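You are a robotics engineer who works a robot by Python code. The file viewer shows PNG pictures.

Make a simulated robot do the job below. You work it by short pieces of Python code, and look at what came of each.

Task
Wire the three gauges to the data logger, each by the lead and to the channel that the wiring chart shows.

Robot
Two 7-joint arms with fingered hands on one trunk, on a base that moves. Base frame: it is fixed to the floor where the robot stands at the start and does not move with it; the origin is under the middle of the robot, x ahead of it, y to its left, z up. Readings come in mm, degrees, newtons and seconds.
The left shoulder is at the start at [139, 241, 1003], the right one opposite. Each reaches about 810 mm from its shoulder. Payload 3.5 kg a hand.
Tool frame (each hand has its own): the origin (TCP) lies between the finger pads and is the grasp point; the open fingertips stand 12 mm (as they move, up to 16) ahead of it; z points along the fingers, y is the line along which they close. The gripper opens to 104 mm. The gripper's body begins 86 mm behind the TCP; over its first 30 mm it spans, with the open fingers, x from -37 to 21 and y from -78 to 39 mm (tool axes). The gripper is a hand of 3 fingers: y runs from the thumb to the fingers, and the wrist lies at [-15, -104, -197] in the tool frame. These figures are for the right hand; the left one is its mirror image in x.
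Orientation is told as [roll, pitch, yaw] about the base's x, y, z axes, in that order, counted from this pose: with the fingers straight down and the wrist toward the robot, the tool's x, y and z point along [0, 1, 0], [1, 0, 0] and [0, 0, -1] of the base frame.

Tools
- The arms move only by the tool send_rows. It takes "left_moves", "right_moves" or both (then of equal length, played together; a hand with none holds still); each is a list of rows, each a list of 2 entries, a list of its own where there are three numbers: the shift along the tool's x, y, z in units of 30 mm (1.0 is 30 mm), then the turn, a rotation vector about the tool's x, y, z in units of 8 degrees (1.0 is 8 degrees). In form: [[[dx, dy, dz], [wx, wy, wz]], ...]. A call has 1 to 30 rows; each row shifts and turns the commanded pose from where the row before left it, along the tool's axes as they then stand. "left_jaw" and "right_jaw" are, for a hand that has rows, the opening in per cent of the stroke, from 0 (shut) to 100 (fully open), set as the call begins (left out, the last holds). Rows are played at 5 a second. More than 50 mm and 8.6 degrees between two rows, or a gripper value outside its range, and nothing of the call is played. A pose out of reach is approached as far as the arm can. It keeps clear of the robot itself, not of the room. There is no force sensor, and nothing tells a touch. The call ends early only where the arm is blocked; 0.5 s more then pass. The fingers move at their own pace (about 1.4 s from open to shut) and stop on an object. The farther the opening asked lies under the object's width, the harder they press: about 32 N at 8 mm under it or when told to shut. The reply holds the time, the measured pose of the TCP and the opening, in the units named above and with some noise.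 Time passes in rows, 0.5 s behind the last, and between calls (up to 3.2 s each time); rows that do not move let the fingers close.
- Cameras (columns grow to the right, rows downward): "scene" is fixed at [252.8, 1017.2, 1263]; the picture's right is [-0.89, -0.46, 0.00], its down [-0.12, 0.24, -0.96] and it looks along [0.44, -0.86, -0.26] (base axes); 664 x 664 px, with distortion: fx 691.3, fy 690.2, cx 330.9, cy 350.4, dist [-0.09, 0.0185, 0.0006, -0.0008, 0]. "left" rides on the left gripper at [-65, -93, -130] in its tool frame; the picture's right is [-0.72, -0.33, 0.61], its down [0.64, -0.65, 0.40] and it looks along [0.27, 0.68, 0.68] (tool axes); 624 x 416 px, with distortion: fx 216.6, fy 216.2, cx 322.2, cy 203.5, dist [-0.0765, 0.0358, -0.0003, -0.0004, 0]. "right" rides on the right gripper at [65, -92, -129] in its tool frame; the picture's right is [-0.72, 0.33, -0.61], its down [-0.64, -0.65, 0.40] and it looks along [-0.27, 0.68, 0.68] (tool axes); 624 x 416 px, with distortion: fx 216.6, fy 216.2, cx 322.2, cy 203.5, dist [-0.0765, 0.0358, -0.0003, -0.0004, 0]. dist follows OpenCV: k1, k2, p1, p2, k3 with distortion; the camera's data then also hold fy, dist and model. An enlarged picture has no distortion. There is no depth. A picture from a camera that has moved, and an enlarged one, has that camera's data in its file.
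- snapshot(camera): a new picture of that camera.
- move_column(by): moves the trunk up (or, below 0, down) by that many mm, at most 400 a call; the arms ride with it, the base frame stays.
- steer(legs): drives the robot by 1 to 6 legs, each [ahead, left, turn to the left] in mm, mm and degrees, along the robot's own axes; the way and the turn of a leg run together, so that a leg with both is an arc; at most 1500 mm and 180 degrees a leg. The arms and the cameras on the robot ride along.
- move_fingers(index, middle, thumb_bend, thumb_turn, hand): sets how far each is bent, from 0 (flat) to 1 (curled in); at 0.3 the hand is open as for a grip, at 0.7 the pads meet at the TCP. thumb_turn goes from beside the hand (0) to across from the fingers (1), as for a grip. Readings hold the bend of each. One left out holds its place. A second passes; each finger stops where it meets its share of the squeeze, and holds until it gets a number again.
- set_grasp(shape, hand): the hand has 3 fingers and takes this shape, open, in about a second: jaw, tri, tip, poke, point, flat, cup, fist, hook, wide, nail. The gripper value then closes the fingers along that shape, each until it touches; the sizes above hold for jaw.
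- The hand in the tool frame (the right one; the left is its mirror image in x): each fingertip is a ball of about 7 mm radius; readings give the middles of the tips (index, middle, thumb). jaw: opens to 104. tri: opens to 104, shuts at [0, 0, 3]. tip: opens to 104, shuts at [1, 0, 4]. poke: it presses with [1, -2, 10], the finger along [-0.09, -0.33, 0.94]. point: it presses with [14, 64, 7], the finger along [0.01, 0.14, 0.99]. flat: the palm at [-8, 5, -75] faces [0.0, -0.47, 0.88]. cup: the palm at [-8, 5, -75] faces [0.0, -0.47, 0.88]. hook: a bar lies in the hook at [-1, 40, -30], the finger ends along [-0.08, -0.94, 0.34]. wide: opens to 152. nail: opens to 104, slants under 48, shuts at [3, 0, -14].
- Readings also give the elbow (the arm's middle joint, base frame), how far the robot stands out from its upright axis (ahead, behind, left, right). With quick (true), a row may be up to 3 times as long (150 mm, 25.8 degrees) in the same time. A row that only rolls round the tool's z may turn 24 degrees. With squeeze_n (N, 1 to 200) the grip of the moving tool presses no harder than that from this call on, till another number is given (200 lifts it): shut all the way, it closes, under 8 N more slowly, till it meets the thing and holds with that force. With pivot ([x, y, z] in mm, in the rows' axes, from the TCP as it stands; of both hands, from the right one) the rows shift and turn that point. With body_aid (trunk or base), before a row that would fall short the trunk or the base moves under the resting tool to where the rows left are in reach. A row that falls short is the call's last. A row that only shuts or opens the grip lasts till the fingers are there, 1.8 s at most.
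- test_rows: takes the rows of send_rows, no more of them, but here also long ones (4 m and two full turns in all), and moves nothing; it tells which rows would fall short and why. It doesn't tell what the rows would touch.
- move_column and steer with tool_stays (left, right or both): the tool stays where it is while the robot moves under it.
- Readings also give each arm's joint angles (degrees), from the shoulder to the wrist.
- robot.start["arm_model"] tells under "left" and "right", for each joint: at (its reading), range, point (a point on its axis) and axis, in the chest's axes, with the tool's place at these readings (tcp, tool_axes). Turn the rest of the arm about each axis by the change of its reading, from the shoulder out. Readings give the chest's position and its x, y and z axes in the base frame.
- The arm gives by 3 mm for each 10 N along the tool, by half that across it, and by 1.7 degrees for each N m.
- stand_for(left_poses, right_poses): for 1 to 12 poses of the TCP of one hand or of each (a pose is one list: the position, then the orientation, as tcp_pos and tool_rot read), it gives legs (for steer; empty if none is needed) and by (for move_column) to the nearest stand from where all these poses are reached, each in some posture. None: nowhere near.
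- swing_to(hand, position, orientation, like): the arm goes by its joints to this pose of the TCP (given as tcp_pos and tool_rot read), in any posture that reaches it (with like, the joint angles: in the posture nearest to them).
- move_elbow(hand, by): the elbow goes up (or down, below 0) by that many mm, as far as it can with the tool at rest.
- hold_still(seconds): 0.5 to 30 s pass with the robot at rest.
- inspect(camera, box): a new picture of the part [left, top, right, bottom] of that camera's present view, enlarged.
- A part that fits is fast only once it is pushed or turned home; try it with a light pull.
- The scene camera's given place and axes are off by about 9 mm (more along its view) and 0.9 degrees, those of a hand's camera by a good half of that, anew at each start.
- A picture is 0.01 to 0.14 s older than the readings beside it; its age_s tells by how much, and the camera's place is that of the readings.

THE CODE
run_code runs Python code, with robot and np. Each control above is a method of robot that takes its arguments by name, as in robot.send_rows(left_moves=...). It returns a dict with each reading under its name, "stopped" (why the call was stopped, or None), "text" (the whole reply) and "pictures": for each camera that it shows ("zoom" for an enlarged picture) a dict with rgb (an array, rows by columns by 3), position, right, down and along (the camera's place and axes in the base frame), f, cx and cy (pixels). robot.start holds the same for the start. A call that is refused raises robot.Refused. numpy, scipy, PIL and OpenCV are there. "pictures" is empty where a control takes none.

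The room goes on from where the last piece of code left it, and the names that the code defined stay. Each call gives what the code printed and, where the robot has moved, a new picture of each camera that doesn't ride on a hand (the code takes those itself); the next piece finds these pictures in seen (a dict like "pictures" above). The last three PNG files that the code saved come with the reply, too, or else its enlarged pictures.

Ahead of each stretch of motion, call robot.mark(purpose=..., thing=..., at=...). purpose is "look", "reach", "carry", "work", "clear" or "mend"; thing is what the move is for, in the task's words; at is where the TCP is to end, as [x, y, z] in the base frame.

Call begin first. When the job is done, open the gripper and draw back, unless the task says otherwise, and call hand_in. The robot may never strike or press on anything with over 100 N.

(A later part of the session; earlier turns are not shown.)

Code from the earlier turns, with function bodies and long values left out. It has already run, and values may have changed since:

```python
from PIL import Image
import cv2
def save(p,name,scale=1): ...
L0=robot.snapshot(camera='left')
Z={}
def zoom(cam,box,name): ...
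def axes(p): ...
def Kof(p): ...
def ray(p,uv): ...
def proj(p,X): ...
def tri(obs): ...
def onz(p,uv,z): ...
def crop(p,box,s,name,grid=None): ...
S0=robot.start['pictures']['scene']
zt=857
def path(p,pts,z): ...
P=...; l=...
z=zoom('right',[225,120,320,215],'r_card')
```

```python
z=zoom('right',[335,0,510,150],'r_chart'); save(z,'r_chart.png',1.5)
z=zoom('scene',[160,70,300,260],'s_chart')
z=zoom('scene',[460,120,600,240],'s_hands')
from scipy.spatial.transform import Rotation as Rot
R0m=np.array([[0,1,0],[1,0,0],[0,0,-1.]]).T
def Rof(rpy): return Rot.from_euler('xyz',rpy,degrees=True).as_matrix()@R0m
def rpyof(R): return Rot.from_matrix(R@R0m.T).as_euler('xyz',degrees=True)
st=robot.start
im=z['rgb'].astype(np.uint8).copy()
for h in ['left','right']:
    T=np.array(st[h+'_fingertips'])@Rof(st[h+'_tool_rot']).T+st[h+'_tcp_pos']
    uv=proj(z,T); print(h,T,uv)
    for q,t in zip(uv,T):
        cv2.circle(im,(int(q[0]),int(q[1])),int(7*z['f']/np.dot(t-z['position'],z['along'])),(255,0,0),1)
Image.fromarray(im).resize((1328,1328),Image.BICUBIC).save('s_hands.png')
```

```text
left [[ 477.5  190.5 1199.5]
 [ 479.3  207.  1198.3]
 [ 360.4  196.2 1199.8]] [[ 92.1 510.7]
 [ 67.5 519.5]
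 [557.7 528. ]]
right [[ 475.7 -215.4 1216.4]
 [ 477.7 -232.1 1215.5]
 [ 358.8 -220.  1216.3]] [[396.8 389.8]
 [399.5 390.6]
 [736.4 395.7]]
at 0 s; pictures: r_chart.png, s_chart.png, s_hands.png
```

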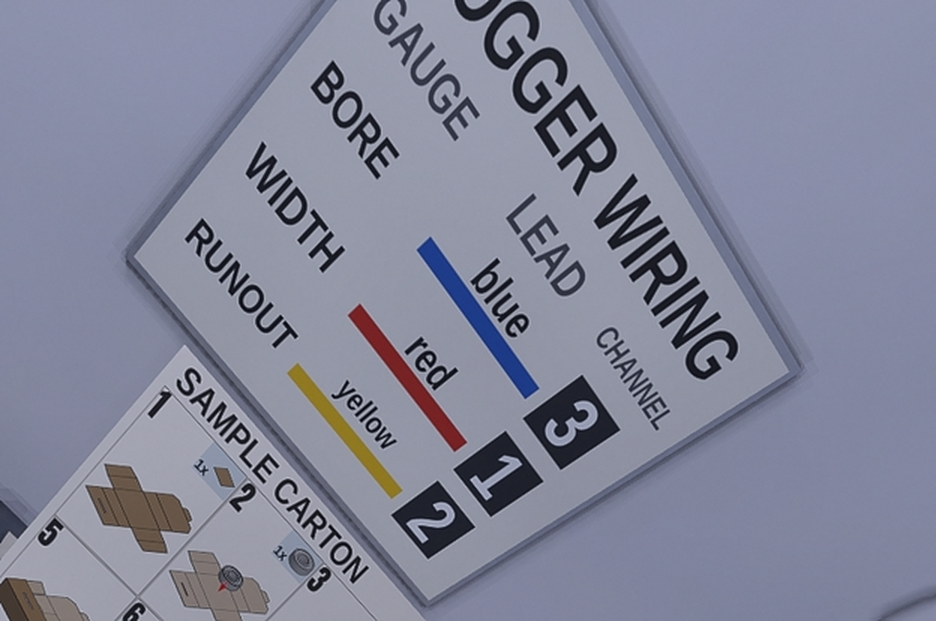

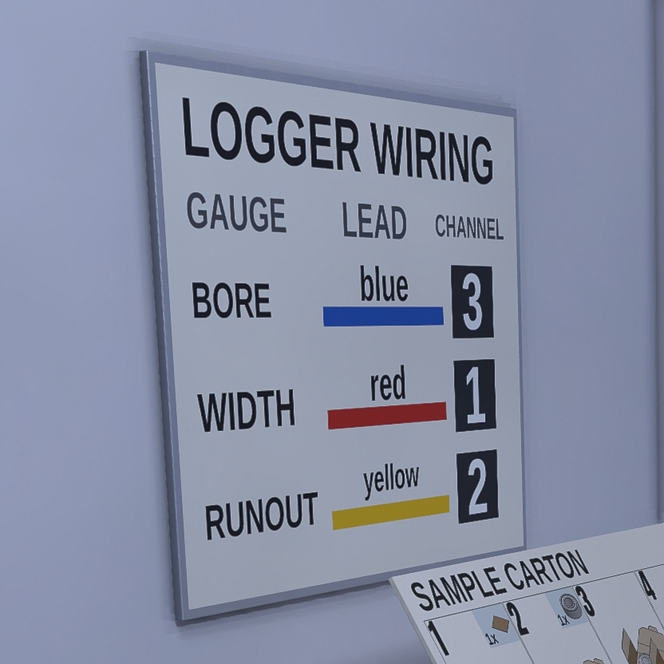

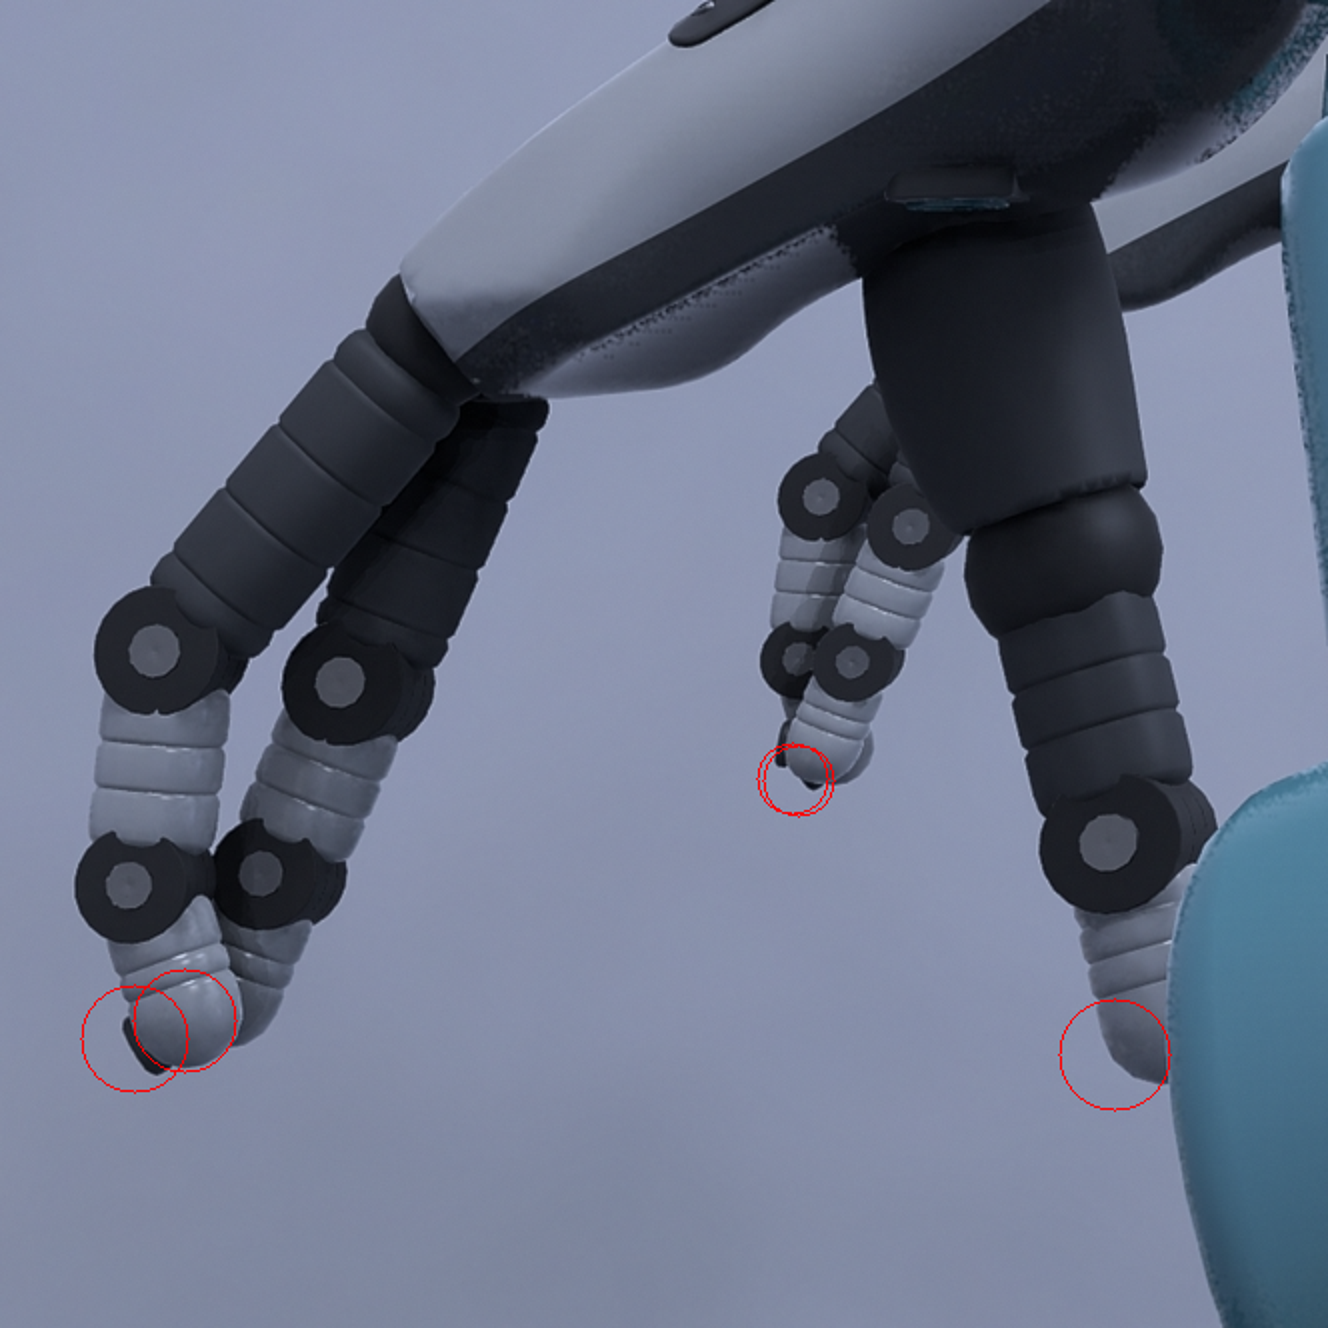

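```python
from scipy.optimize import least_squares
from scipy.ndimage import map_coordinates, gaussian_filter
CAL={c:np.zeros(6) for c in ['scene','left','right']}   # t (mm), w (deg) in camera axes
for k,p in Z.items(): p['cam']={'s':'scene','l':'left','r':'right'}[k[0]]
S0['cam']='scene'
def zoom(cam,box,name,scale=1):
    z=robot.inspect(camera=cam,box=[int(round(b)) for b in box])['pictures']['zoom']; z['cam']=cam; Z[name]=z
    if scale: save(z,name+'.png',scale)
    return z
def snap(cam,name,scale=2):
    z=robot.snapshot(camera=cam)['pictures'][cam]; z['cam']=cam; Z[name]=z
    if scale: save(z,name+'.png',scale)
    return z
def pose(p,cal=None):
    c=(CAL if cal is None else cal)[p['cam']]
    if '_A' not in p: p['_A']=axes(p)
    A=p['_A']
    return np.array(p['position'])+A@c[:3], A@Rot.from_rotvec(np.radians(c[3:])).as_matrix()
def norm_uv(p,uv):
    d=p.get('dist',None)
    if d is not None and np.any(d):
        return cv2.undistortPointsIter(np.array([[uv]],float),Kof(p),np.array(d,float),None,None,(3,50,1e-9))[0,0]
    return np.array([(uv[0]-p['cx'])/p['f'],(uv[1]-p['cy'])/p.get('fy',p['f'])])
def ray(p,uv):
    o,A=pose(p); n=norm_uv(p,uv); v=A@np.array([n[0],n[1],1]); return o,v/np.linalg.norm(v)
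def proj(p,X,cal=None):
    o,A=pose(p,cal); c=(np.atleast_2d(np.array(X,float))-o)@A
    x=c[:,0]/c[:,2]; y=c[:,1]/c[:,2]
    d=p.get('dist',None)
    if d is not None and np.any(d):
        r2=x*x+y*y; k=1+d[0]*r2+d[1]*r2*r2
        x,y=x*k+2*d[2]*x*y+d[3]*(r2+2*x*x), y*k+d[2]*(r2+2*y*y)+2*d[3]*x*y
    return np.stack([p['f']*x+p['cx'],p.get('fy',p['f'])*y+p['cy']],1)
def us(q,s): return ((q[0]+.5)/s-.5,(q[1]+.5)/s-.5)
OBS=[] # (pointname, picname, uv, sigma)
def add(pic,s,sig=1.0,**pts):
    for n,q in pts.items(): OBS.append((n,pic,us(q,s),sig))
add('s_card',1.5,c1=(436,652),c2=(696,620),c3=(628,549),c4=(162,420),c5=(395,395),c6=(485,449),c7=(918,514),c8=(767,418),c9=(333,585),b1=(80,393),b2=(228,300))
add('l_card',1.5,c1=(287,528),c2=(479,483),c3=(501,367),c4=(327,175),c5=(502,108),c6=(512,197),c7=(777,290),c8=(773,107),c9=(284,429),b1=(266,180),c10=(110,476),c11=(135,329))
add('r_card',1.5,c1=(255,219),c2=(283,352),c3=(404,371),c4=(623,268),c5=(654,377),c6=(570,380),c7=(443,533),c8=(611,530),c9=(367,224),b1=(621,219),b2=(758,339),c10=(338,93),c11=(500,126))
add('s_chart',1,h1=(323,307),h2=(324,326),h3=(492,267),h4=(451,265),h5=(498,518),h6=(333,530),h7=(189,609),h8=(514,117))
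add('r_chart',1.5,h1=(430,237),h2=(416,249),h3=(617,428),h4=(581,376),h5=(429,558),h6=(287,374),h7=(133,257),h8=(790,373))
add('s_width',1,W=(513.5,358)); add('l_width',1,W=(417,255),C4=(200,289)); add('r_width',1,W=(307,329),C4=(274.5,133),C3=(219.5,83.5),C2=(161.5,32))
add('s_log',1,C4=(543,237),C3=(427,304),C2=(299.5,378))
add('s_blue',1,1.5,bRt=(524,225),bLt=(343,438),bRb=(330,187),bLb=(128,389)); add('l_blue',1,1.5,bRt=(414,262),bLt=(281,372),bRb=(374,199),bLb=(250,304)); add('r_blue',1,1.5,bRb=(234,279))
FIX={} # known points
for h,names in [('left',['li','lm','lt']),('right',['ri','rm','rt'])]:
    T=np.array(st[h+'_fingertips'])@Rof(st[h+'_tool_rot']).T+st[h+'_tcp_pos']
    for n,t in zip(names,T): FIX[n]=t
add('s_hands',2,4,lm=(183,1017),li=(231,997),ri=(822,752))
SAMEZ=[['c%d'%i for i in range(1,12)],['C2','C3','C4']]
PTS={}
def BA(verbose=True):
    names=sorted({o[0] for o in OBS if o[0] not in FIX})
    names=[n for n in names if sum(o[0]==n for o in OBS)>1]
    X0=[tri([(Z[o[1]],o[2]) for o in OBS if o[0]==n])[0] for n in names]
    ob=[o for o in OBS if o[0] in FIX or o[0] in names]
    cams=['scene','left','right']
    sig=dict(scene=[5,5,9,.6,.6,.6],left=[3,3,4,.35,.35,.35],right=[3,3,4,.35,.35,.35])
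    bypic={}
    for o in ob: bypic.setdefault(o[1],[]).append(o)
    def f(x,det=False):
        cal={c:x[6*i:6*i+6] for i,c in enumerate(cams)}
        P=dict(zip(names,x[18:].reshape(-1,3))); P.update(FIX)
        r=[];D=[]
        for pic,os_ in bypic.items():
            e=proj(Z[pic],[P[o[0]] for o in os_],cal)-np.array([o[2] for o in os_])
            r.append((e/np.array([o[3] for o in os_])[:,None]).ravel())
            if det: D+=[(o[0],pic,ee) for o,ee in zip(os_,e)]
        for c in cams: r.append(cal[c]/sig[c])
        for g in SAMEZ:
            zz=np.array([P[n][2] for n in g if n in P]); r.append((zz-zz.mean())/0.3)
        return D if det else np.concatenate(r)
    s=least_squares(f,np.concatenate([CAL[c] for c in cams]+X0),loss='soft_l1',f_scale=2)
    for i,c in enumerate(cams): CAL[c]=s.x[6*i:6*i+6].copy()
    PTS.update(dict(zip(names,s.x[18:].reshape(-1,3))))
    cov=np.linalg.inv(s.jac.T@s.jac); sd=np.sqrt(np.diag(cov))
    if verbose:
        for i,c in enumerate(cams): print(c,np.round(CAL[c],2).tolist(),np.round(sd[6*i:6*i+6],2).tolist())
        D=f(s.x,True); print('rms',np.sqrt(np.mean([d[2]**2 for d in D])))
        print([(d[0],d[1],np.round(d[2],1).tolist()) for d in D if np.linalg.norm(d[2])>2])
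    return dict(zip(names,sd[18:].reshape(-1,3)))
sd=BA()
for n in ['c1','c5','c7','c10','b1','b2','W','C2','C3','C4','bRt','bRb','bLt','bLb','h7']: print(n,PTS[n],sd[n])
```

```text
scene [-4.35, -3.22, -0.96, -0.34, -0.17, 0.38] [2.7, 2.06, 6.86, 0.11, 0.17, 0.15]
left [1.79, -0.38, 1.78, -0.19, 0.26, 0.34] [2.35, 2.13, 1.87, 0.2, 0.2, 0.15]
right [-0.7, 1.19, -14.22, -0.06, 0.15, -0.59] [2.62, 2.28, 2.06, 0.19, 0.16, 0.15]
rms 0.5304245125826513
[('ri', 's_hands', [3.9, -3.4])]
c1 [751.5 -53.7 850.3] [2.5 2.9 2.6]
c5 [ 850.5 -240.3  850.4] [3.3 3.6 2.7]
c7 [ 685.4 -203.2  850.4] [2.3 3.2 2.6]
c10 [847.5 -33.5 850.3] [3.2 3.1 2.7]
b1 [ 912.8 -173.9  860.9] [3.6 3.5 2.8]
b2 [ 919.2 -273.9  861. ] [3.8 3.9 2.8]
W [747.  121.7 881.6] [2.3 2.9 2.4]
C2 [889.6 383.  882. ] [3.4 3.8 2.7]
C3 [892.3 332.9 882.1] [3.3 3.6 2.6]
C4 [895.1 282.8 882.1] [3.3 3.5 2.6]
bRt [573.6 257.3 856.9] [1.6 3.  2.6]
bRb [624.8 258.4 856.2] [1.8 3.  2.6]
bLt [568.9 367.4 856.8] [1.7 3.4 2.7]
bLb [620.8 368.6 856.3] [1.9 3.4 2.7]
h7 [1148.9  -75.9 1100.9] [5.1 3.8 2. ]
at 0 s; pictures: none, as the robot has not moved
```

```python
def draw_tips(z,stt,name,scale=2):
    im=cv2.resize(z['rgb'].astype(np.uint8),None,fx=scale,fy=scale,interpolation=cv2.INTER_CUBIC)
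    o,A=pose(z)
    for h in ['left','right']:
        T=np.array(stt[h+'_fingertips'])@Rof(stt[h+'_tool_rot']).T+stt[h+'_tcp_pos']
        for t in T:
            if (t-o)@A[:,2]<20: continue
            d=(t-o)/np.linalg.norm(t-o); a=np.cross(d,[0,0,1]);a/=np.linalg.norm(a);b=np.cross(d,a)
            c=[t+7*(np.cos(u)*a+np.sin(u)*b) for u in np.linspace(0,2*np.pi,24)]
            uv=(proj(z,c)+.5)*scale-.5
            if np.abs(uv).max()<5000:
                cv2.polylines(im,[np.round(uv).astype(np.int32)],True,(255,0,0),1)
                print(name,h,(proj(z,t)+.5)*scale-.5)
    Image.fromarray(im).save(name+'.png')
z=zoom('left',[270,165,400,350],'l_tips',0); draw_tips(z,st,'l_tips')
z=zoom('right',[260,165,390,350],'r_tips',0); draw_tips(z,st,'r_tips')
```

```text
l_tips left [[507.  140.9]]
l_tips left [[457.2 185.6]]
l_tips left [[726.9 712.2]]
l_tips right [[ 3535.5 -2860.3]]
l_tips right [[ 3760.5 -3085.5]]
r_tips left [[-1570.1 -1832. ]]
r_tips left [[-1705.7 -1960. ]]
r_tips right [[661.6 140.4]]
r_tips right [[709.7 181.8]]
r_tips right [[456.3 645.3]]
at 0 s; pictures: l_tips.png, r_tips.png
```

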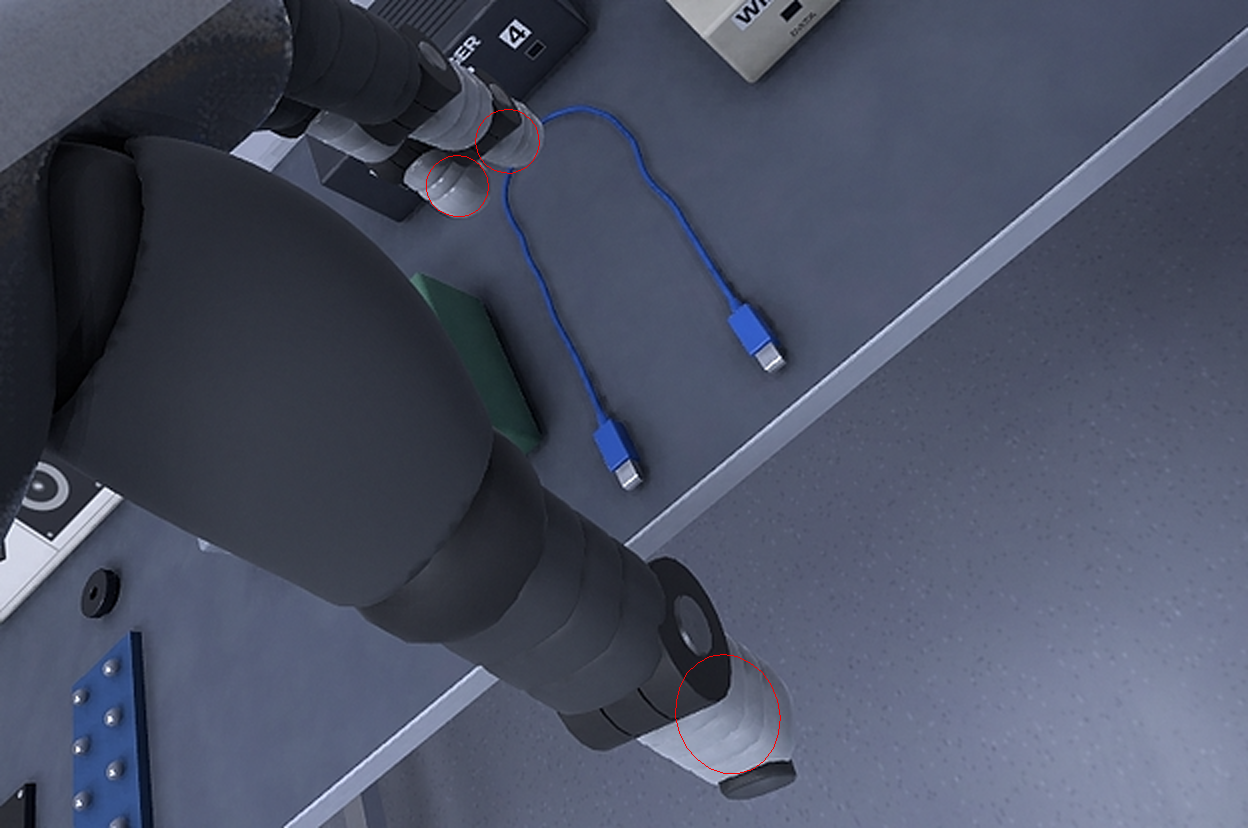

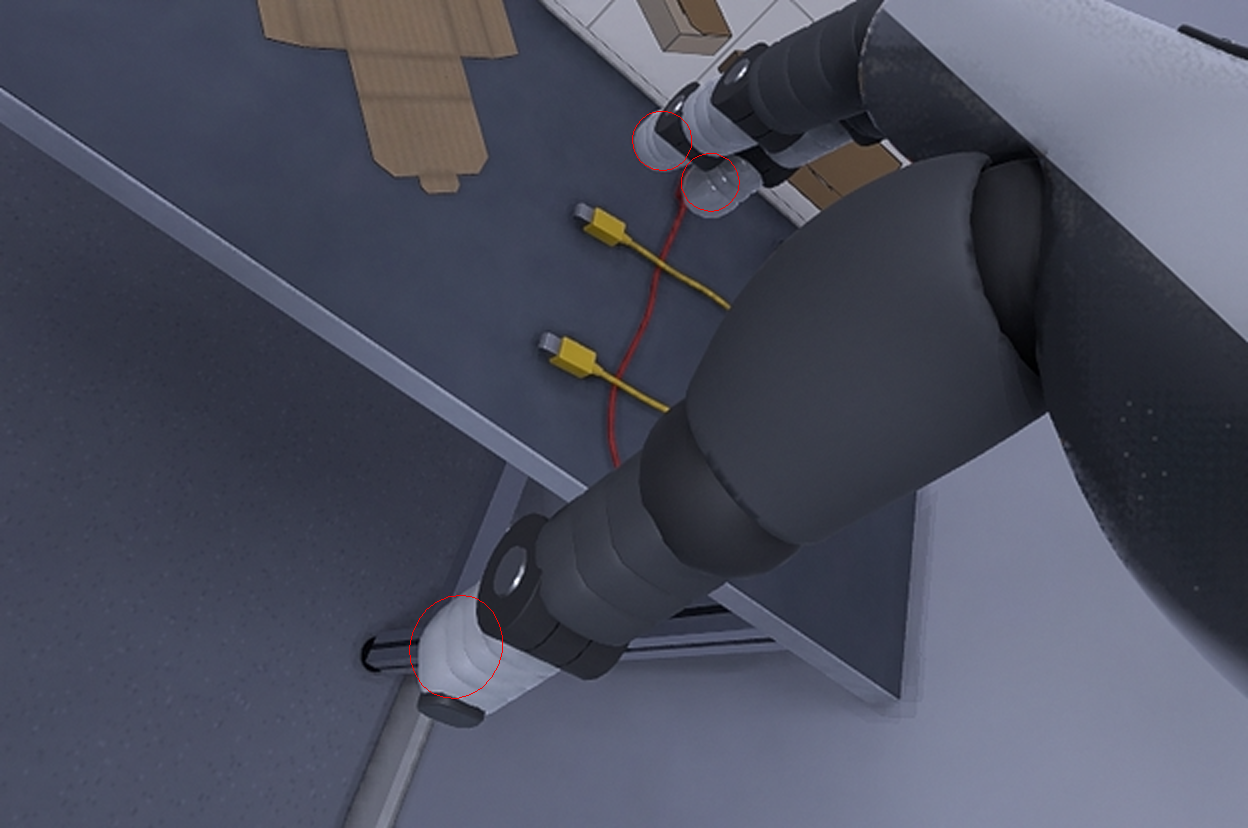

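```python
import inspect as _i
src=_i.getsource(BA) if False else None
def gray(p): 
    if '_g' not in p: p['_g']=gaussian_filter(np.asarray(p['rgb'],float).mean(2),0.8)
    return p['_g']
def fitline(p,a,b,w=4,mode='ridge',n=15,trim=0.15,sign=0):
    g=gray(p); a=np.array(a,float);b=np.array(b,float); t=(b-a)/np.linalg.norm(b-a); nn=np.array([-t[1],t[0]])
    s=np.arange(-w,w+.01,0.1); pts=[]
    for u in np.linspace(trim,1-trim,n):
        c=a+u*(b-a); q=c+s[:,None]*nn
        v=np.mean([map_coordinates(g,[(q+k*t)[:,1],(q+k*t)[:,0]],order=3,prefilter=False) for k in(-1,0,1)],0)
        if mode=='edge':
            v=np.gradient(v); v=np.abs(v) if sign==0 else v*sign
        pts.append(c+s[np.argmax(v)]*nn)
    pts=np.array(pts,np.float32); vx,vy,x0,y0=cv2.fitLine(pts,cv2.DIST_HUBER,0.3,0.01,0.01).ravel()
    return np.cross([x0,y0,1],[x0+vx*10,y0+vy*10,1])
def quad(p,Q,w=4,mode='ridge',sign=0):
    for it in range(2):
        Ls=[fitline(p,Q[i],Q[(i+1)%4],w if it==0 else min(w,2),mode,sign=sign) for i in range(4)]
        Q=[np.cross(Ls[i-1],Ls[i]) for i in range(4)]; Q=np.array([q[:2]/q[2] for q in Q])
    return Q
SQ={}
SQ['C1']=('s_log',quad(Z['s_log'],[(137,446),(179,427),(183,468),(141,490)]))
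SQ['C2']=('s_log',quad(Z['s_log'],[(279,367),(317,348),(320,388),(282,408)]))
SQ['C3']=('s_log',quad(Z['s_log'],[(409,293),(443,276),(445,314),(411,332)]))
SQ['C4']=('s_log',quad(Z['s_log'],[(526,226),(558,211),(560,247),(528,264)]))
SQ['B']=('s_bore',quad(Z['s_bore'],[(385,361),(420,329),(421,375),(387,409)]))
SQ['R']=('s_run',quad(Z['s_run'],[(354,355),(400,311),(404,359),(359,405)]))
SQ['W']=('s_width',quad(Z['s_width'],[(503,349),(524,334),(524,367),(504,382)],3))
for k,(pic,Q) in SQ.items():
    P=np.array([onz(Z[pic],Q[i],z) for i,z in enumerate([887.5,887.5,876.5,876.5])])
    c=onz(Z[pic],Q.mean(0),882)
    # on a vertical plane through c
    print(k,np.round(Q,1).tolist(),c)
    def onplane(p,uv,c,n):
        o,d=ray(p,uv); return o+d*((c-o)@n)/(d@n)
    best=None
    for a in np.arange(-20,20,0.25):
        n=np.array([np.cos(np.radians(a)),np.sin(np.radians(a)),0]); P=np.array([onplane(Z[pic],q,c,n) for q in Q])
        e=(P[0,2]-P[1,2])+(P[3,2]-P[2,2])
        if best is None or abs(e)<best[0]: best=(abs(e),a,P)
    P=best[2]; print('  yaw',best[1],'w',np.linalg.norm(P[0]-P[1]),'h',np.linalg.norm(P[0]-P[3]))
z=zoom('scene',[305,495,365,540],'s_bL',1.5)
z=zoom('left',[315,250,350,285],'l_bL',2)
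z=zoom('left',[350,222,385,257],'l_bR',2)
```

```text
C1 [[137.7, 450.8], [178.1, 427.8], [181.8, 465.7], [141.8, 489.1]] [886.9 433.1 882. ]
  yaw 3.25 w 13.792233942110206 h 9.887195257620059
C2 [[279.5, 369.9], [316.1, 349.0], [319.4, 385.4], [282.9, 406.6]] [889.7 383.  882. ]
  yaw 3.0 w 13.730074436829709 h 9.88455611523035
C3 [[408.4, 296.4], [441.8, 277.2], [444.5, 312.2], [411.4, 331.6]] [892.4 332.9 882. ]
  yaw 3.25 w 13.844301656085593 h 9.88158734243078
C4 [[526.0, 229.2], [556.6, 211.7], [558.9, 245.3], [528.5, 263.2]] [895.2 282.8 882. ]
  yaw 3.25 w 13.842381401572183 h 9.897690434958207
B [[384.5, 362.8], [419.5, 329.6], [420.9, 374.2], [386.2, 408.0]] [628.9 465.8 882. ]
  yaw 3.25 w 14.03469267389372 h 9.969106655528769
R [[352.8, 356.9], [399.3, 310.7], [404.5, 359.7], [358.6, 406.1]] [708.  629.2 882. ]
  yaw 12.0 w 14.070450476169126 h 9.95275915211357
W [[497.6, 346.6], [525.3, 329.6], [526.4, 369.5], [500.9, 389.9]] [746.6 123.1 882. ]
  yaw 1.25 w 17.257647429684162 h 13.755340002060521
at 0 s; pictures: s_bL.png, l_bL.png, l_bR.png
```

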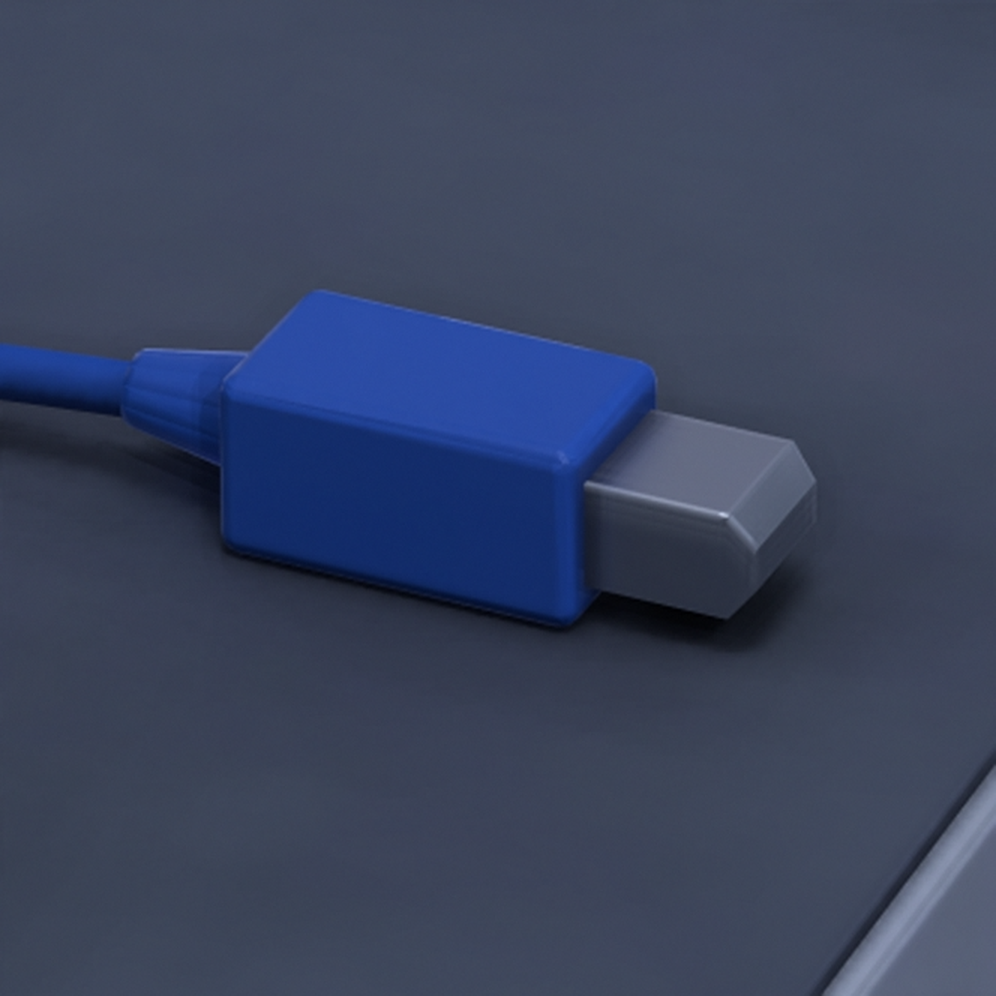

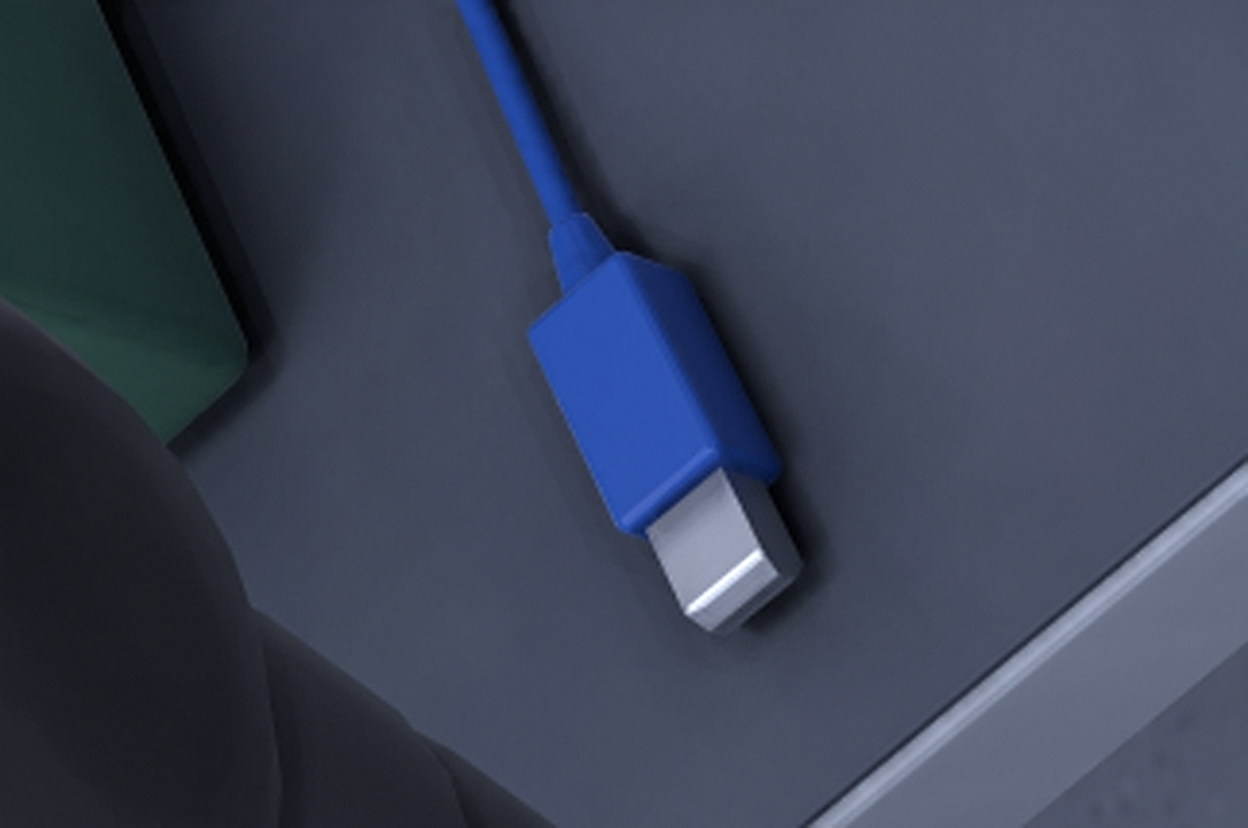

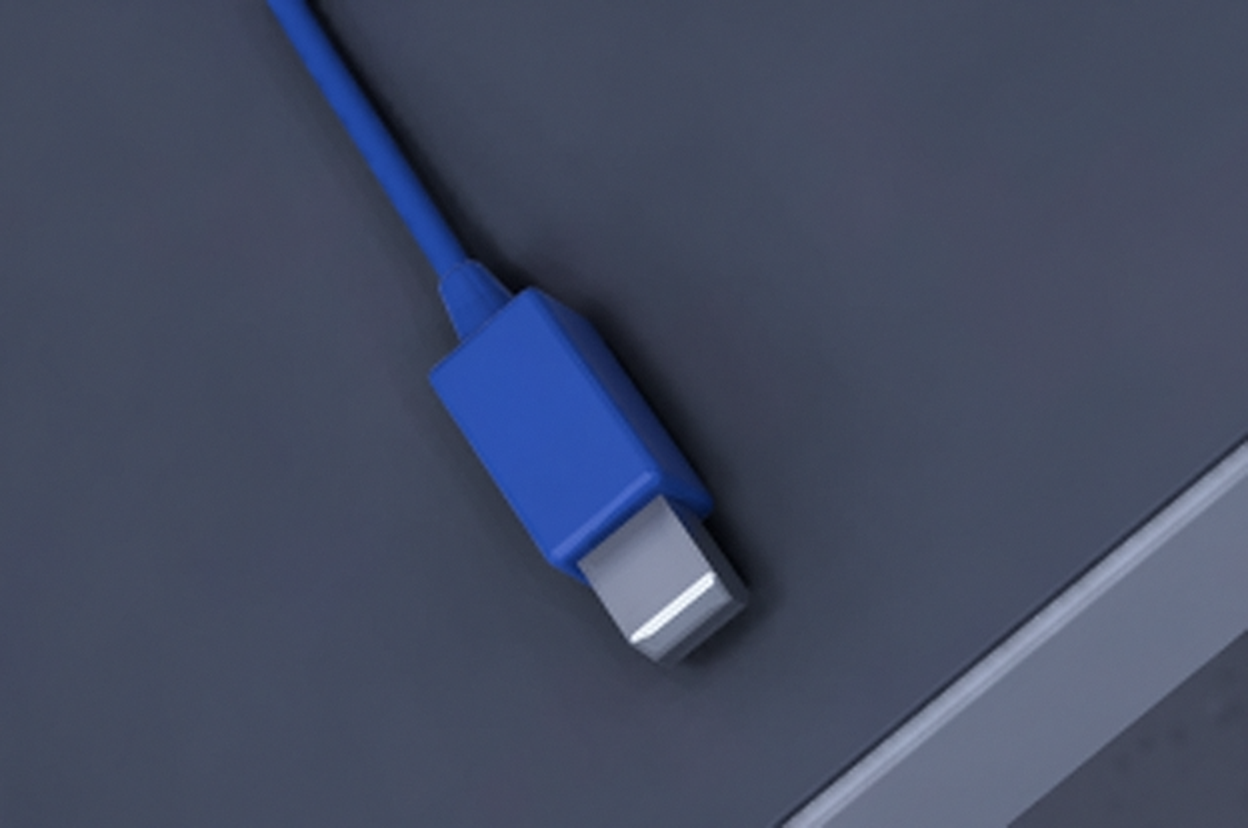

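```python
def plug_pts(d):
    L,W,H,l,w,h,c=d; P={}
    for s,sn in((1,'l'),(-1,'r')):
        for t,tn in((1,'t'),(-1,'b')):
            P['F'+tn+sn]=(0,s*W/2,t*H/2); P['B'+tn+sn]=(-L,s*W/2,t*H/2)
            P['n'+tn+sn]=(0,s*w/2,t*h/2); P['c'+tn+sn]=(l-c,s*w/2,t*h/2); P['t'+tn+sn]=(l,s*w/2,t*(h/2-c))
    return {k:np.array(v,float) for k,v in P.items()}
ob=[('s_bL',1.5,dict(ntr=(584,483),ctr=(727,515),cbr=(727,618),ntl=(655,409),ctl=(793,440),ttl=(817,483),tbl=(817,518),ttr=(755,548),tbr=(755,585),Btr=(222,390),Bbr=(222,550),Fbr=(572,630),Ftr=(567,462),Btl=(316,287),Ftl=(657,364))),
('l_bL',2,dict(ntl=(722,468),ntr=(646,531),ctl=(760,548),ctr=(685,612),Ftl=(715,452),Ftr=(622,532),Btr=(526,332),Btl=(621,249),Bbl=(686,272),Fbl=(783,478)))]
def f(x):
    P=plug_pts(x[4:11]); R=Rot.from_euler('z',x[3],degrees=True).as_matrix(); r=[]
    for pic,s,D in ob:
        for n,q in D.items(): r+=list(proj(Z[pic],x[:3]+R@P[n])[0]-us(q,s))
    return np.array(r)
s=least_squares(f,[585,367,857,180,28,17,13,14,13,9,2]); print(np.round(s.x,2).tolist(),np.sqrt(np.mean(s.fun**2)))
for n,q in dict(edge1=(270,660),edge2=(400,485),edge3=(524,322),far=(385,311),back1=(175,376),back2=(245,345)).items(): print(n,onz(S0,q,850))
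for n,q in dict(bore_bl=(237,575),bore_br=(283,530),bore_back=(139,545),run_bl=(68,644),run_br=(127,584),log_l=(88,499),log_r=(193,436),board_l=(313,368),board_r=(383,326),board_back=(235,357),w_l=(304,437),w_r=(330,416),w_b=(232,425)).items(): print(n,onz(S0,q,853))
def height(p,uv,xy):
    o,d=ray(p,uv); t=((np.array(xy)-o[:2])@d[:2])/(d[:2]@d[:2]); return o+t*d
print('bore top',height(S0,(235,518),onz(S0,(237,575),853)[:2]))
print('log top',height(S0,(81,437),onz(S0,(88,499),853)[:2]))
zb=height(S0,(235,518),onz(S0,(237,575),853)[:2])[2]
c=onz(S0,(209,484),zb); print('bore post',c,height(S0,(206,438),c[:2]))
c=onz(S0,(257,378),zb); print('width post',c,height(S0,(255,300),c[:2]))
c=onz(S0,(289,383),zb); print('width spindle',c,height(S0,(287,293),c[:2]))
c=onz(S0,(34,553),zb); print('run chuck',c,height(S0,(29,505),c[:2]))
c=onz(S0,(20,522),zb); print('run post',c,height(S0,(11,428),c[:2]))
print('board top',tri([(Z['s_chart'],(389,577)),(Z['r_chart'],us((186,346),1.5))]))
z=zoom('scene',[0,400,150,600],'s_run2',1.5)
```

```text
[581.84, 367.66, 856.6, 182.46, 27.39, 15.59, 13.01, 13.18, 11.31, 7.74, 2.31] 1.7522977502362385
edge1 [532.2 607.2 850. ]
edge2 [557.  246.9 850. ]
edge3 [ 612.5 -760.2  850. ]
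far [ 991.2 -723.6  850. ]
back1 [1132.1    6.4  850. ]
back2 [1139.1 -250.4  850. ]
bore_bl [628.3 517.6 853. ]
bore_br [632.7 418.5 853. ]
bore_back [758.6 520.6 853. ]
run_bl [700.5 678.1 853. ]
run_br [718.2 583.1 853. ]
log_l [891.8 468.1 853. ]
log_r [901.9 241.4 853. ]
board_l [ 907.  -153.1  853. ]
board_r [ 921.5 -546.6  853. ]
board_back [1096.4 -149.7  853. ]
w_l [746.7 167.7 853. ]
w_r [752.   70.9 853. ]
w_b [874.3 176.5 853. ]
bore top [627.3 516.8 919.3]
log top [891.3 467.6 938. ]
bore post [696.3 467.8 919.3] [696.3 467.8 974.4]
width post [858.2 123.7 919.3] [ 857.   122.9 1048.9]
width spindle [798.  122.9 919.3] [ 797.8  122.7 1065. ]
run chuck [754.8 657.8 919.3] [753.6 656.1 968.4]
run post [814.2 625.2 919.3] [ 811.3  621.1 1020. ]
board top (array([1061.7, -156.6, 1115.2]), array([0.3, 0.3]))
at 0 s; pictures: s_run2.png
```

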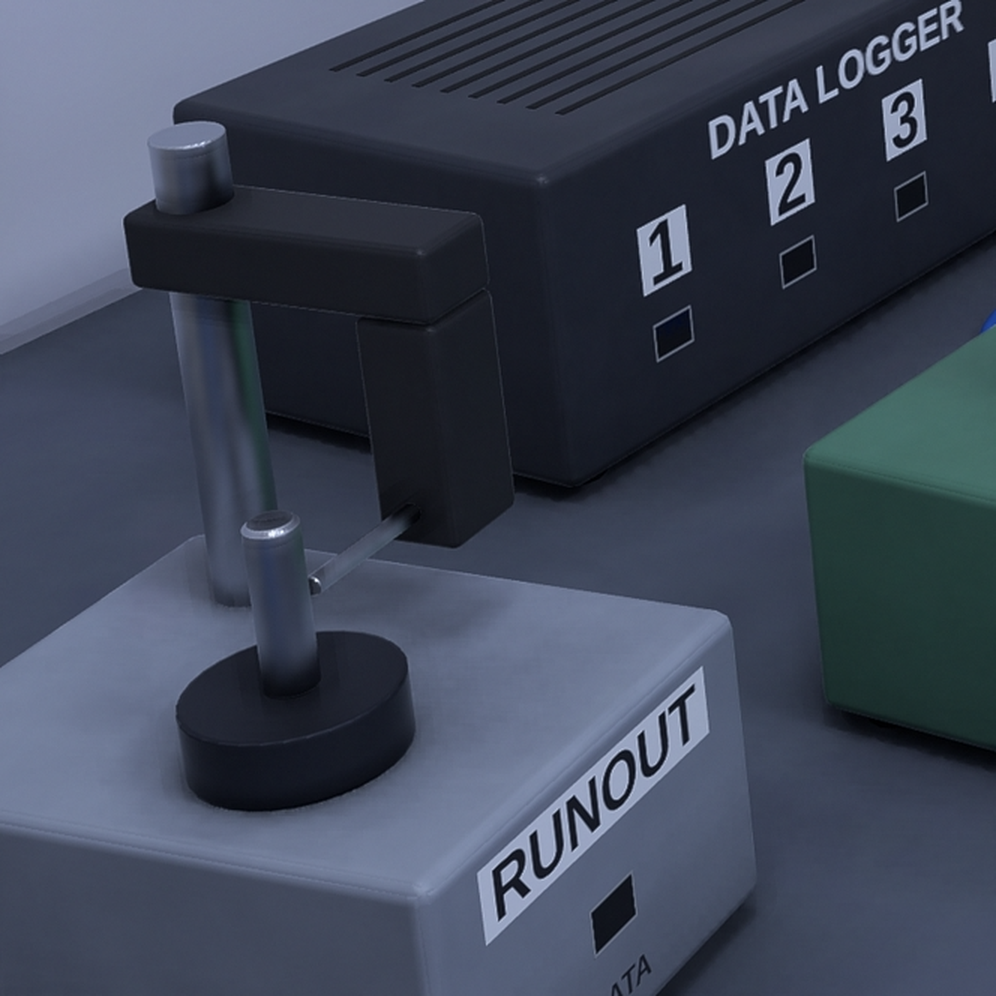

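```python
AM=robot.start['arm_model']
def rotm(ax,a): 
    ax=np.array(ax,float); ax/=np.linalg.norm(ax); K=np.array([[0,-ax[2],ax[1]],[ax[2],0,-ax[0]],[-ax[1],ax[0],0]])
    return np.eye(3)+np.sin(a)*K+(1-np.cos(a))*K@K
def fk(h,q):
    m=AM[h]; R=np.eye(3); t=np.zeros(3); pts=[];axs=[]
    for i in range(7):
        p=np.array(m['point'][i]); a=np.array(m['axis'][i]); pts.append(R@p+t); axs.append(R@a)
        Ri=rotm(a,np.radians(q[i]-m['at'][i])); ti=p-Ri@p
        t=R@ti+t; R=R@Ri
    return R@np.array(m['tcp'])+t, R@np.array(m['tool_axes']).T, np.array(pts), np.array(axs)
def chest(s): return np.array(s['chest position']), np.array(s['chest axes']).T
cp,cR=chest(st)
for h in ['left','right']:
    p,R,pts,_=fk(h,st[h+'_joint angles']); print(cp+cR@p,rpyof(cR@R),cp+cR@pts[3],cp+cR@pts[5])
def grip_R(heading,side,tilt=12):
    # plug points along heading (deg); side=+1: wrist on the plug's right (right hand natural), -1: wrist on its left
    f=np.array([np.cos(np.radians(heading)),np.sin(np.radians(heading)),0]); l=np.array([-f[1],f[0],0])
    z=np.array([0,0,-1.])*np.cos(np.radians(tilt))+f*np.sin(np.radians(tilt)); y=l*side
    return np.array([np.cross(y,z),y,z]).T
def P6(p,R): return [float(v) for v in list(p)+list(rpyof(R))]
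tests={
 'blueL pick left':dict(left_poses=[P6([600,368,862],grip_R(182.5,-1)),P6([610,465,888],grip_R(3,-1))]),
 'blueR right':dict(right_poses=[P6([605,258,862],grip_R(181,1)),P6([873,332,888],grip_R(3,1))]),
 'both':dict(left_poses=[P6([600,368,862],grip_R(182.5,-1)),P6([610,465,888],grip_R(3,-1))],right_poses=[P6([605,258,862],grip_R(181,1)),P6([873,332,888],grip_R(3,1))]),
 'yellow ins':dict(left_poses=[P6([690,625,888],grip_R(12,-1))],right_poses=[P6([870,382,888],grip_R(3,1))]),
 'red ins':dict(left_poses=[P6([868,432,888],grip_R(3,-1))],right_poses=[P6([728,121,888],grip_R(5,1))]),
 'yellow pick':dict(left_poses=[P6([655,-385,862],grip_R(100,-1))],right_poses=[P6([765,-365,862],grip_R(100,1))]),
 'red pick':dict(left_poses=[P6([860,-420,862],grip_R(10,-1))],right_poses=[P6([865,-530,862],grip_R(10,1))]),
}
for k,v in tests.items():
    r=robot.stand_for(**v); print(k,r['text'] if isinstance(r,dict) else r)
```

```text
[ 419.6  195.6 1202.2] [0.  0.1 0. ] [ 275.4  414.  1211.5] [ 315.3  210.6 1399.6]
[ 418.7 -219.8 1219.4] [ 0.  0. -0.] [ 258.2 -421.4 1215.7] [ 314.3 -234.9 1416.7]
blueL pick left legs: [[75.0, 75.0, 0.0]]
by: 0.0
blueR right legs: [[300.0, 150.0, 0.0], [0.0, 0.0, 15.0]]
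by: 0.0
both legs: [[300.0, 150.0, 0.0], [0.0, 0.0, 15.0]]
by: 0.0
yellow ins legs: [[225.0, 300.0, 0.0], [0.0, 0.0, 15.0]]
by: 0.0
red ins legs: [[300.0, 75.0, 0.0]]
by: 0.0
yellow pick legs: [[300.0, -300.0, 0.0]]
by: 0.0
red pick legs: [[300.0, -300.0, 0.0]]
by: 0.0
at 0 s; pictures: scene
```

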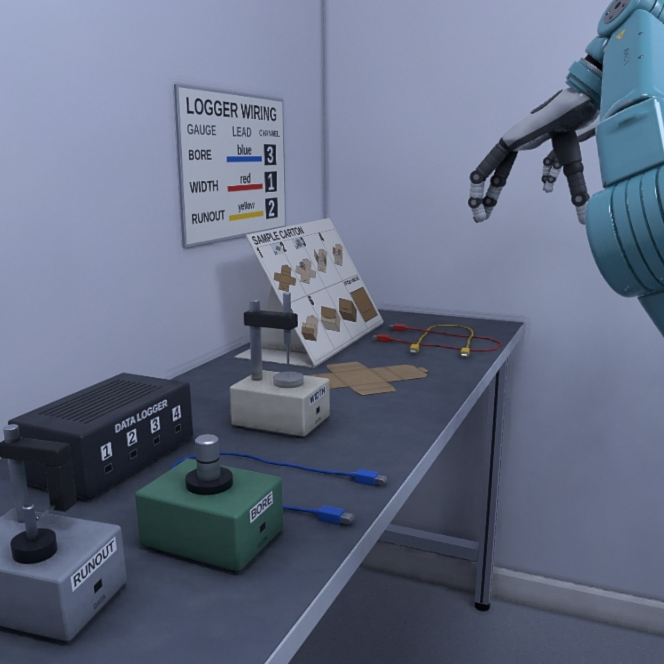

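```python
o,d=ray(S0,(324,150)); print('corner',o+d*(1185-o[0])/d[0])
print('skirting',onz(S0,(560,616),0),onz(S0,(660,633),0),'leg',onz(S0,(483,609),0))
z=Z['s_redyel']
P,l=path(z,[(209,387),(222,358),(234,345),(246,322),(270,300),(280,281),(310,269),(360,267),(420,271),(460,283),(475,300),(462,325),(450,365),(440,385),(435,403)],855);print(P,l)
P,l=path(z,[(106,277),(150,278),(195,281),(272,292),(380,309),(467,316),(540,326),(585,340),(601,352),(580,370),(520,377),(450,375),(330,358),(237,351),(124,329),(80,325),(31,322)],855);print(P,l)
LIM={h:np.array(AM[h]['range']) for h in AM}
def ik(h,p,R,q0,iters=60,null=0.15,pref=None):
    q=np.array(q0,float); lo,hi=LIM[h].T; mid=(lo+hi)/2; rg=(hi-lo)/2
    for it in range(iters):
        pp,RR,pts,ax=fk(h,q)
        e=np.r_[(p-pp)/300,Rot.from_matrix(R@RR.T).as_rotvec()]
        J=np.vstack([np.cross(ax,pp-pts).T/300,ax.T])
        Ji=J.T@np.linalg.inv(J@J.T+1e-3*np.eye(6)); dq=Ji@e
        g=-((q-mid)/rg)**5 if pref is None else np.radians(pref-q)
        dq+=null*(np.eye(7)-np.linalg.pinv(J)@J)@g*(it<iters-8)
        m=np.abs(dq).max()
        if m>0.4: dq*=0.4/m
        q=np.clip(q+np.degrees(dq),lo,hi)
    pp,RR,pts,ax=fk(h,q)
    err=np.linalg.norm(p-pp)+300*np.linalg.norm(Rot.from_matrix(R@RR.T).as_rotvec())
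    return q,err,pts
def chest_at(bx,by,hd,cx,cz,pitch):
    Rz=rotm([0,0,1],np.radians(hd)); return np.array([bx,by,0])+Rz@np.array([cx,0,cz]), Rz@rotm([0,1,0],np.radians(pitch))
def solve(h,p,R,C,q0,**k):
    q,e,pts=ik(h,C[1].T@(np.array(p,float)-C[0]),C[1].T@R,q0,**k)
    return q,e,C[0]+pts@C[1].T
def margin(h,q): return np.min(np.minimum(q-LIM[h][:,0],LIM[h][:,1]-q))
for cz,cx,pt in [(1150,80,10),(1260,40,0),(1360,40,0)]:
    C=chest_at(230,330,3,cx,cz,pt); print('chest',cz)
    for h,seq in [('left',[([600,368,862],182,-1),([600,400,950],92,-1),([610,465,888],3,-1)]),('right',[([605,258,862],181,1),([700,300,950],270,1),([873,332,888],3,1)])]:
        q0,e,_=solve(h,st[h+'_tcp_pos']+np.array([200,300,-100]),Rof([0,0,0]),C,st[h+'_joint angles'])
        for p,hd,sd_ in seq:
            q,e,pts=solve(h,p,grip_R(hd,sd_),C,q0); print(' ',h,hd,np.round(q),round(e,1),'elbow',pts[3])
```

```text
corner [1185.  -734.9 1288.1]
skirting [ 442.9 -756.9    0. ] [ 173.6 -795.8    0. ] leg [ 653.1 -694.4    0. ]
[[ 764.4 -343.   855. ]
 [ 777.8 -396.8  855. ]
 [ 781.3 -423.6  855. ]
 [ 792.1 -471.   855. ]
 [ 796.8 -521.8  855. ]
 [ 806.6 -565.5  855. ]
 [ 800.8 -600.1  855. ]
 [ 776.6 -617.1  855. ]
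 [ 742.9 -622.6  855. ]
 [ 714.3 -604.7  855. ]
 [ 695.8 -570.5  855. ]
 [ 686.8 -514.8  855. ]
 [ 669.4 -434.5  855. ]
 [ 663.1 -396.2  855. ]
 [ 655.9 -364.1  855. ]] 608.5535626048137
[[ 898.4 -531.8  855. ]
 [ 875.1 -540.4  855. ]
 [ 849.6 -544.8  855. ]
 [ 802.  -539.4  855. ]
 [ 736.4 -528.9  855. ]
 [ 689.8 -534.5  855. ]
 [ 649.1 -530.7  855. ]
 [ 620.5 -512.6  855. ]
 [ 607.1 -492.5  855. ]
 [ 608.1 -453.7  855. ]
 [ 631.6 -427.8  855. ]
 [ 664.  -416.2  855. ]
 [ 728.3 -420.9  855. ]
 [ 775.7 -413.1  855. ]
 [ 845.1 -429.   855. ]
 [ 869.4 -426.6  855. ]
 [ 895.5 -421.   855. ]] 653.9420182165343
chest 1150
  left 182 [ 119.  -15. -126.   90.  123.  -89.  172.] 5.5 elbow [ 597.3  488.9 1222.2]
  left 92 [ 127.    7. -108.  136.   74.  -92.  123.] 0.0 elbow [ 590.8  600.7 1273.8]
  left 3 [ 82.  59. -85. 137.  74. -51. -16.] 0.0 elbow [ 475.4  828.1 1093.1]
  right 181 [ 125.   -7. -133.  104.  123.  -80.  172.] 6.4 elbow [ 616.2  164.7 1255.2]
  right 270 [ 119.   14. -108.  119.   67.  -91.  105.] 0.0 elbow [ 630.2   63.  1234.7]
  right 3 [ 84.  16. -72.  60.  93. -62. -58.] 0.0 elbow [ 633.3   52.3 1074.8]
chest 1260
  left 182 [  75.  -10. -113.   69.   88. -104.  168.] 0.0 elbow [ 561.   509.4 1174.9]
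  left 92 [  89.   11. -114.  125.   46.  -98.  114.] 0.0 elbow [ 576.   620.8 1241.9]
  left 3 [ 64.  52. -95. 118.  68. -37. -27.] 0.0 elbow [ 450.7  803.2 1165.9]
  right 181 [  79.    3. -116.   84.   89. -101.  172.] 3.1 elbow [ 595.9  117.8 1188.9]
  right 270 [  83.   15. -104.  107.   43.  -93.   96.] 0.0 elbow [ 599.7   55.1 1215.1]
  right 3 [ 67.   1. -66.  26.  95. -58. -85.] 16.4 elbow [ 583.1  128.5 1151.5]
chest 1360
  left 182 [  47.  -14.  -88.   45.   44. -109.  151.] 0.0 elbow [ 492.5  482.8 1166.8]
  left 92 [  55.   17. -101.  113.   16. -102.   94.] 0.0 elbow [ 514.2  646.6 1185.9]
  left 3 [  74.   39. -126.  102.   51.  -12.   -6.] 0.0 elbow [ 500.9  758.7 1273.7]
  right 181 [  49.    2.  -91.   65.   50. -111.  157.] 0.0 elbow [ 528.6  122.8 1160.6]
  right 270 [ 57.  15. -93.  96.  19. -92.  84.] 0.0 elbow [ 554.5   54.  1196.5]
  right 3 [  64.   -5. -114.    8.  -24.   49.   74.] 62.8 elbow [ 561.8  161.3 1219.1]
at 0 s; pictures: none, as the robot has not moved
```

```python
robot.mark(purpose='reach',thing='blue lead',at=[600,368,862])
r=robot.move_column(by=200,tool_stays='both'); print(r['text']); ST=r
```

```text
time: 3.6
left_tcp_pos: [420.5, 196.1, 1201.8]
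left_tool_rot: [0.0, 0.0, -0.1]
left_gripper_width: 103.6
left_shape: jaw
left_bend: [0.3, 0.3, 0.3, 0.97]
left_fingertips: [[-5.5, 58.0, 3.1], [11.0, 59.8, 4.3], [0.0, -59.1, 2.8]]
left_joint angles: [134.3, 53.8, -89.8, 125.6, 90.3, -90.2, 71.8]
left_elbow: [225.1, 470.7, 1329.4]
right_tcp_pos: [419.0, -219.1, 1219.1]
right_tool_rot: [0.0, 0.0, 0.0]
right_gripper_width: 103.5
right_shape: jaw
right_bend: [0.3, 0.3, 0.3, 0.97]
right_fingertips: [[5.3, 57.8, 2.6], [-11.4, 59.8, 3.5], [0.7, -59.1, 2.5]]
right_joint angles: [140.0, 57.1, -93.5, 123.6, 93.4, -89.4, 66.4]
right_elbow: [205.1, -478.8, 1331.9]
trunk travel left (down, up): [-304.0, 450.0]
robot x, y, heading: [-3.4, 0.4, 0.2]
stands out: [496.0, 240.0, 528.0, 540.0]
chest position: [44.5, 0.2, 1209.5]
chest axes: [[0.9922, 0.0, -0.1244], [0.0, 1.0, 0.0], [0.1244, 0.0, 0.9922]]
at 4 s; pictures: scene
```

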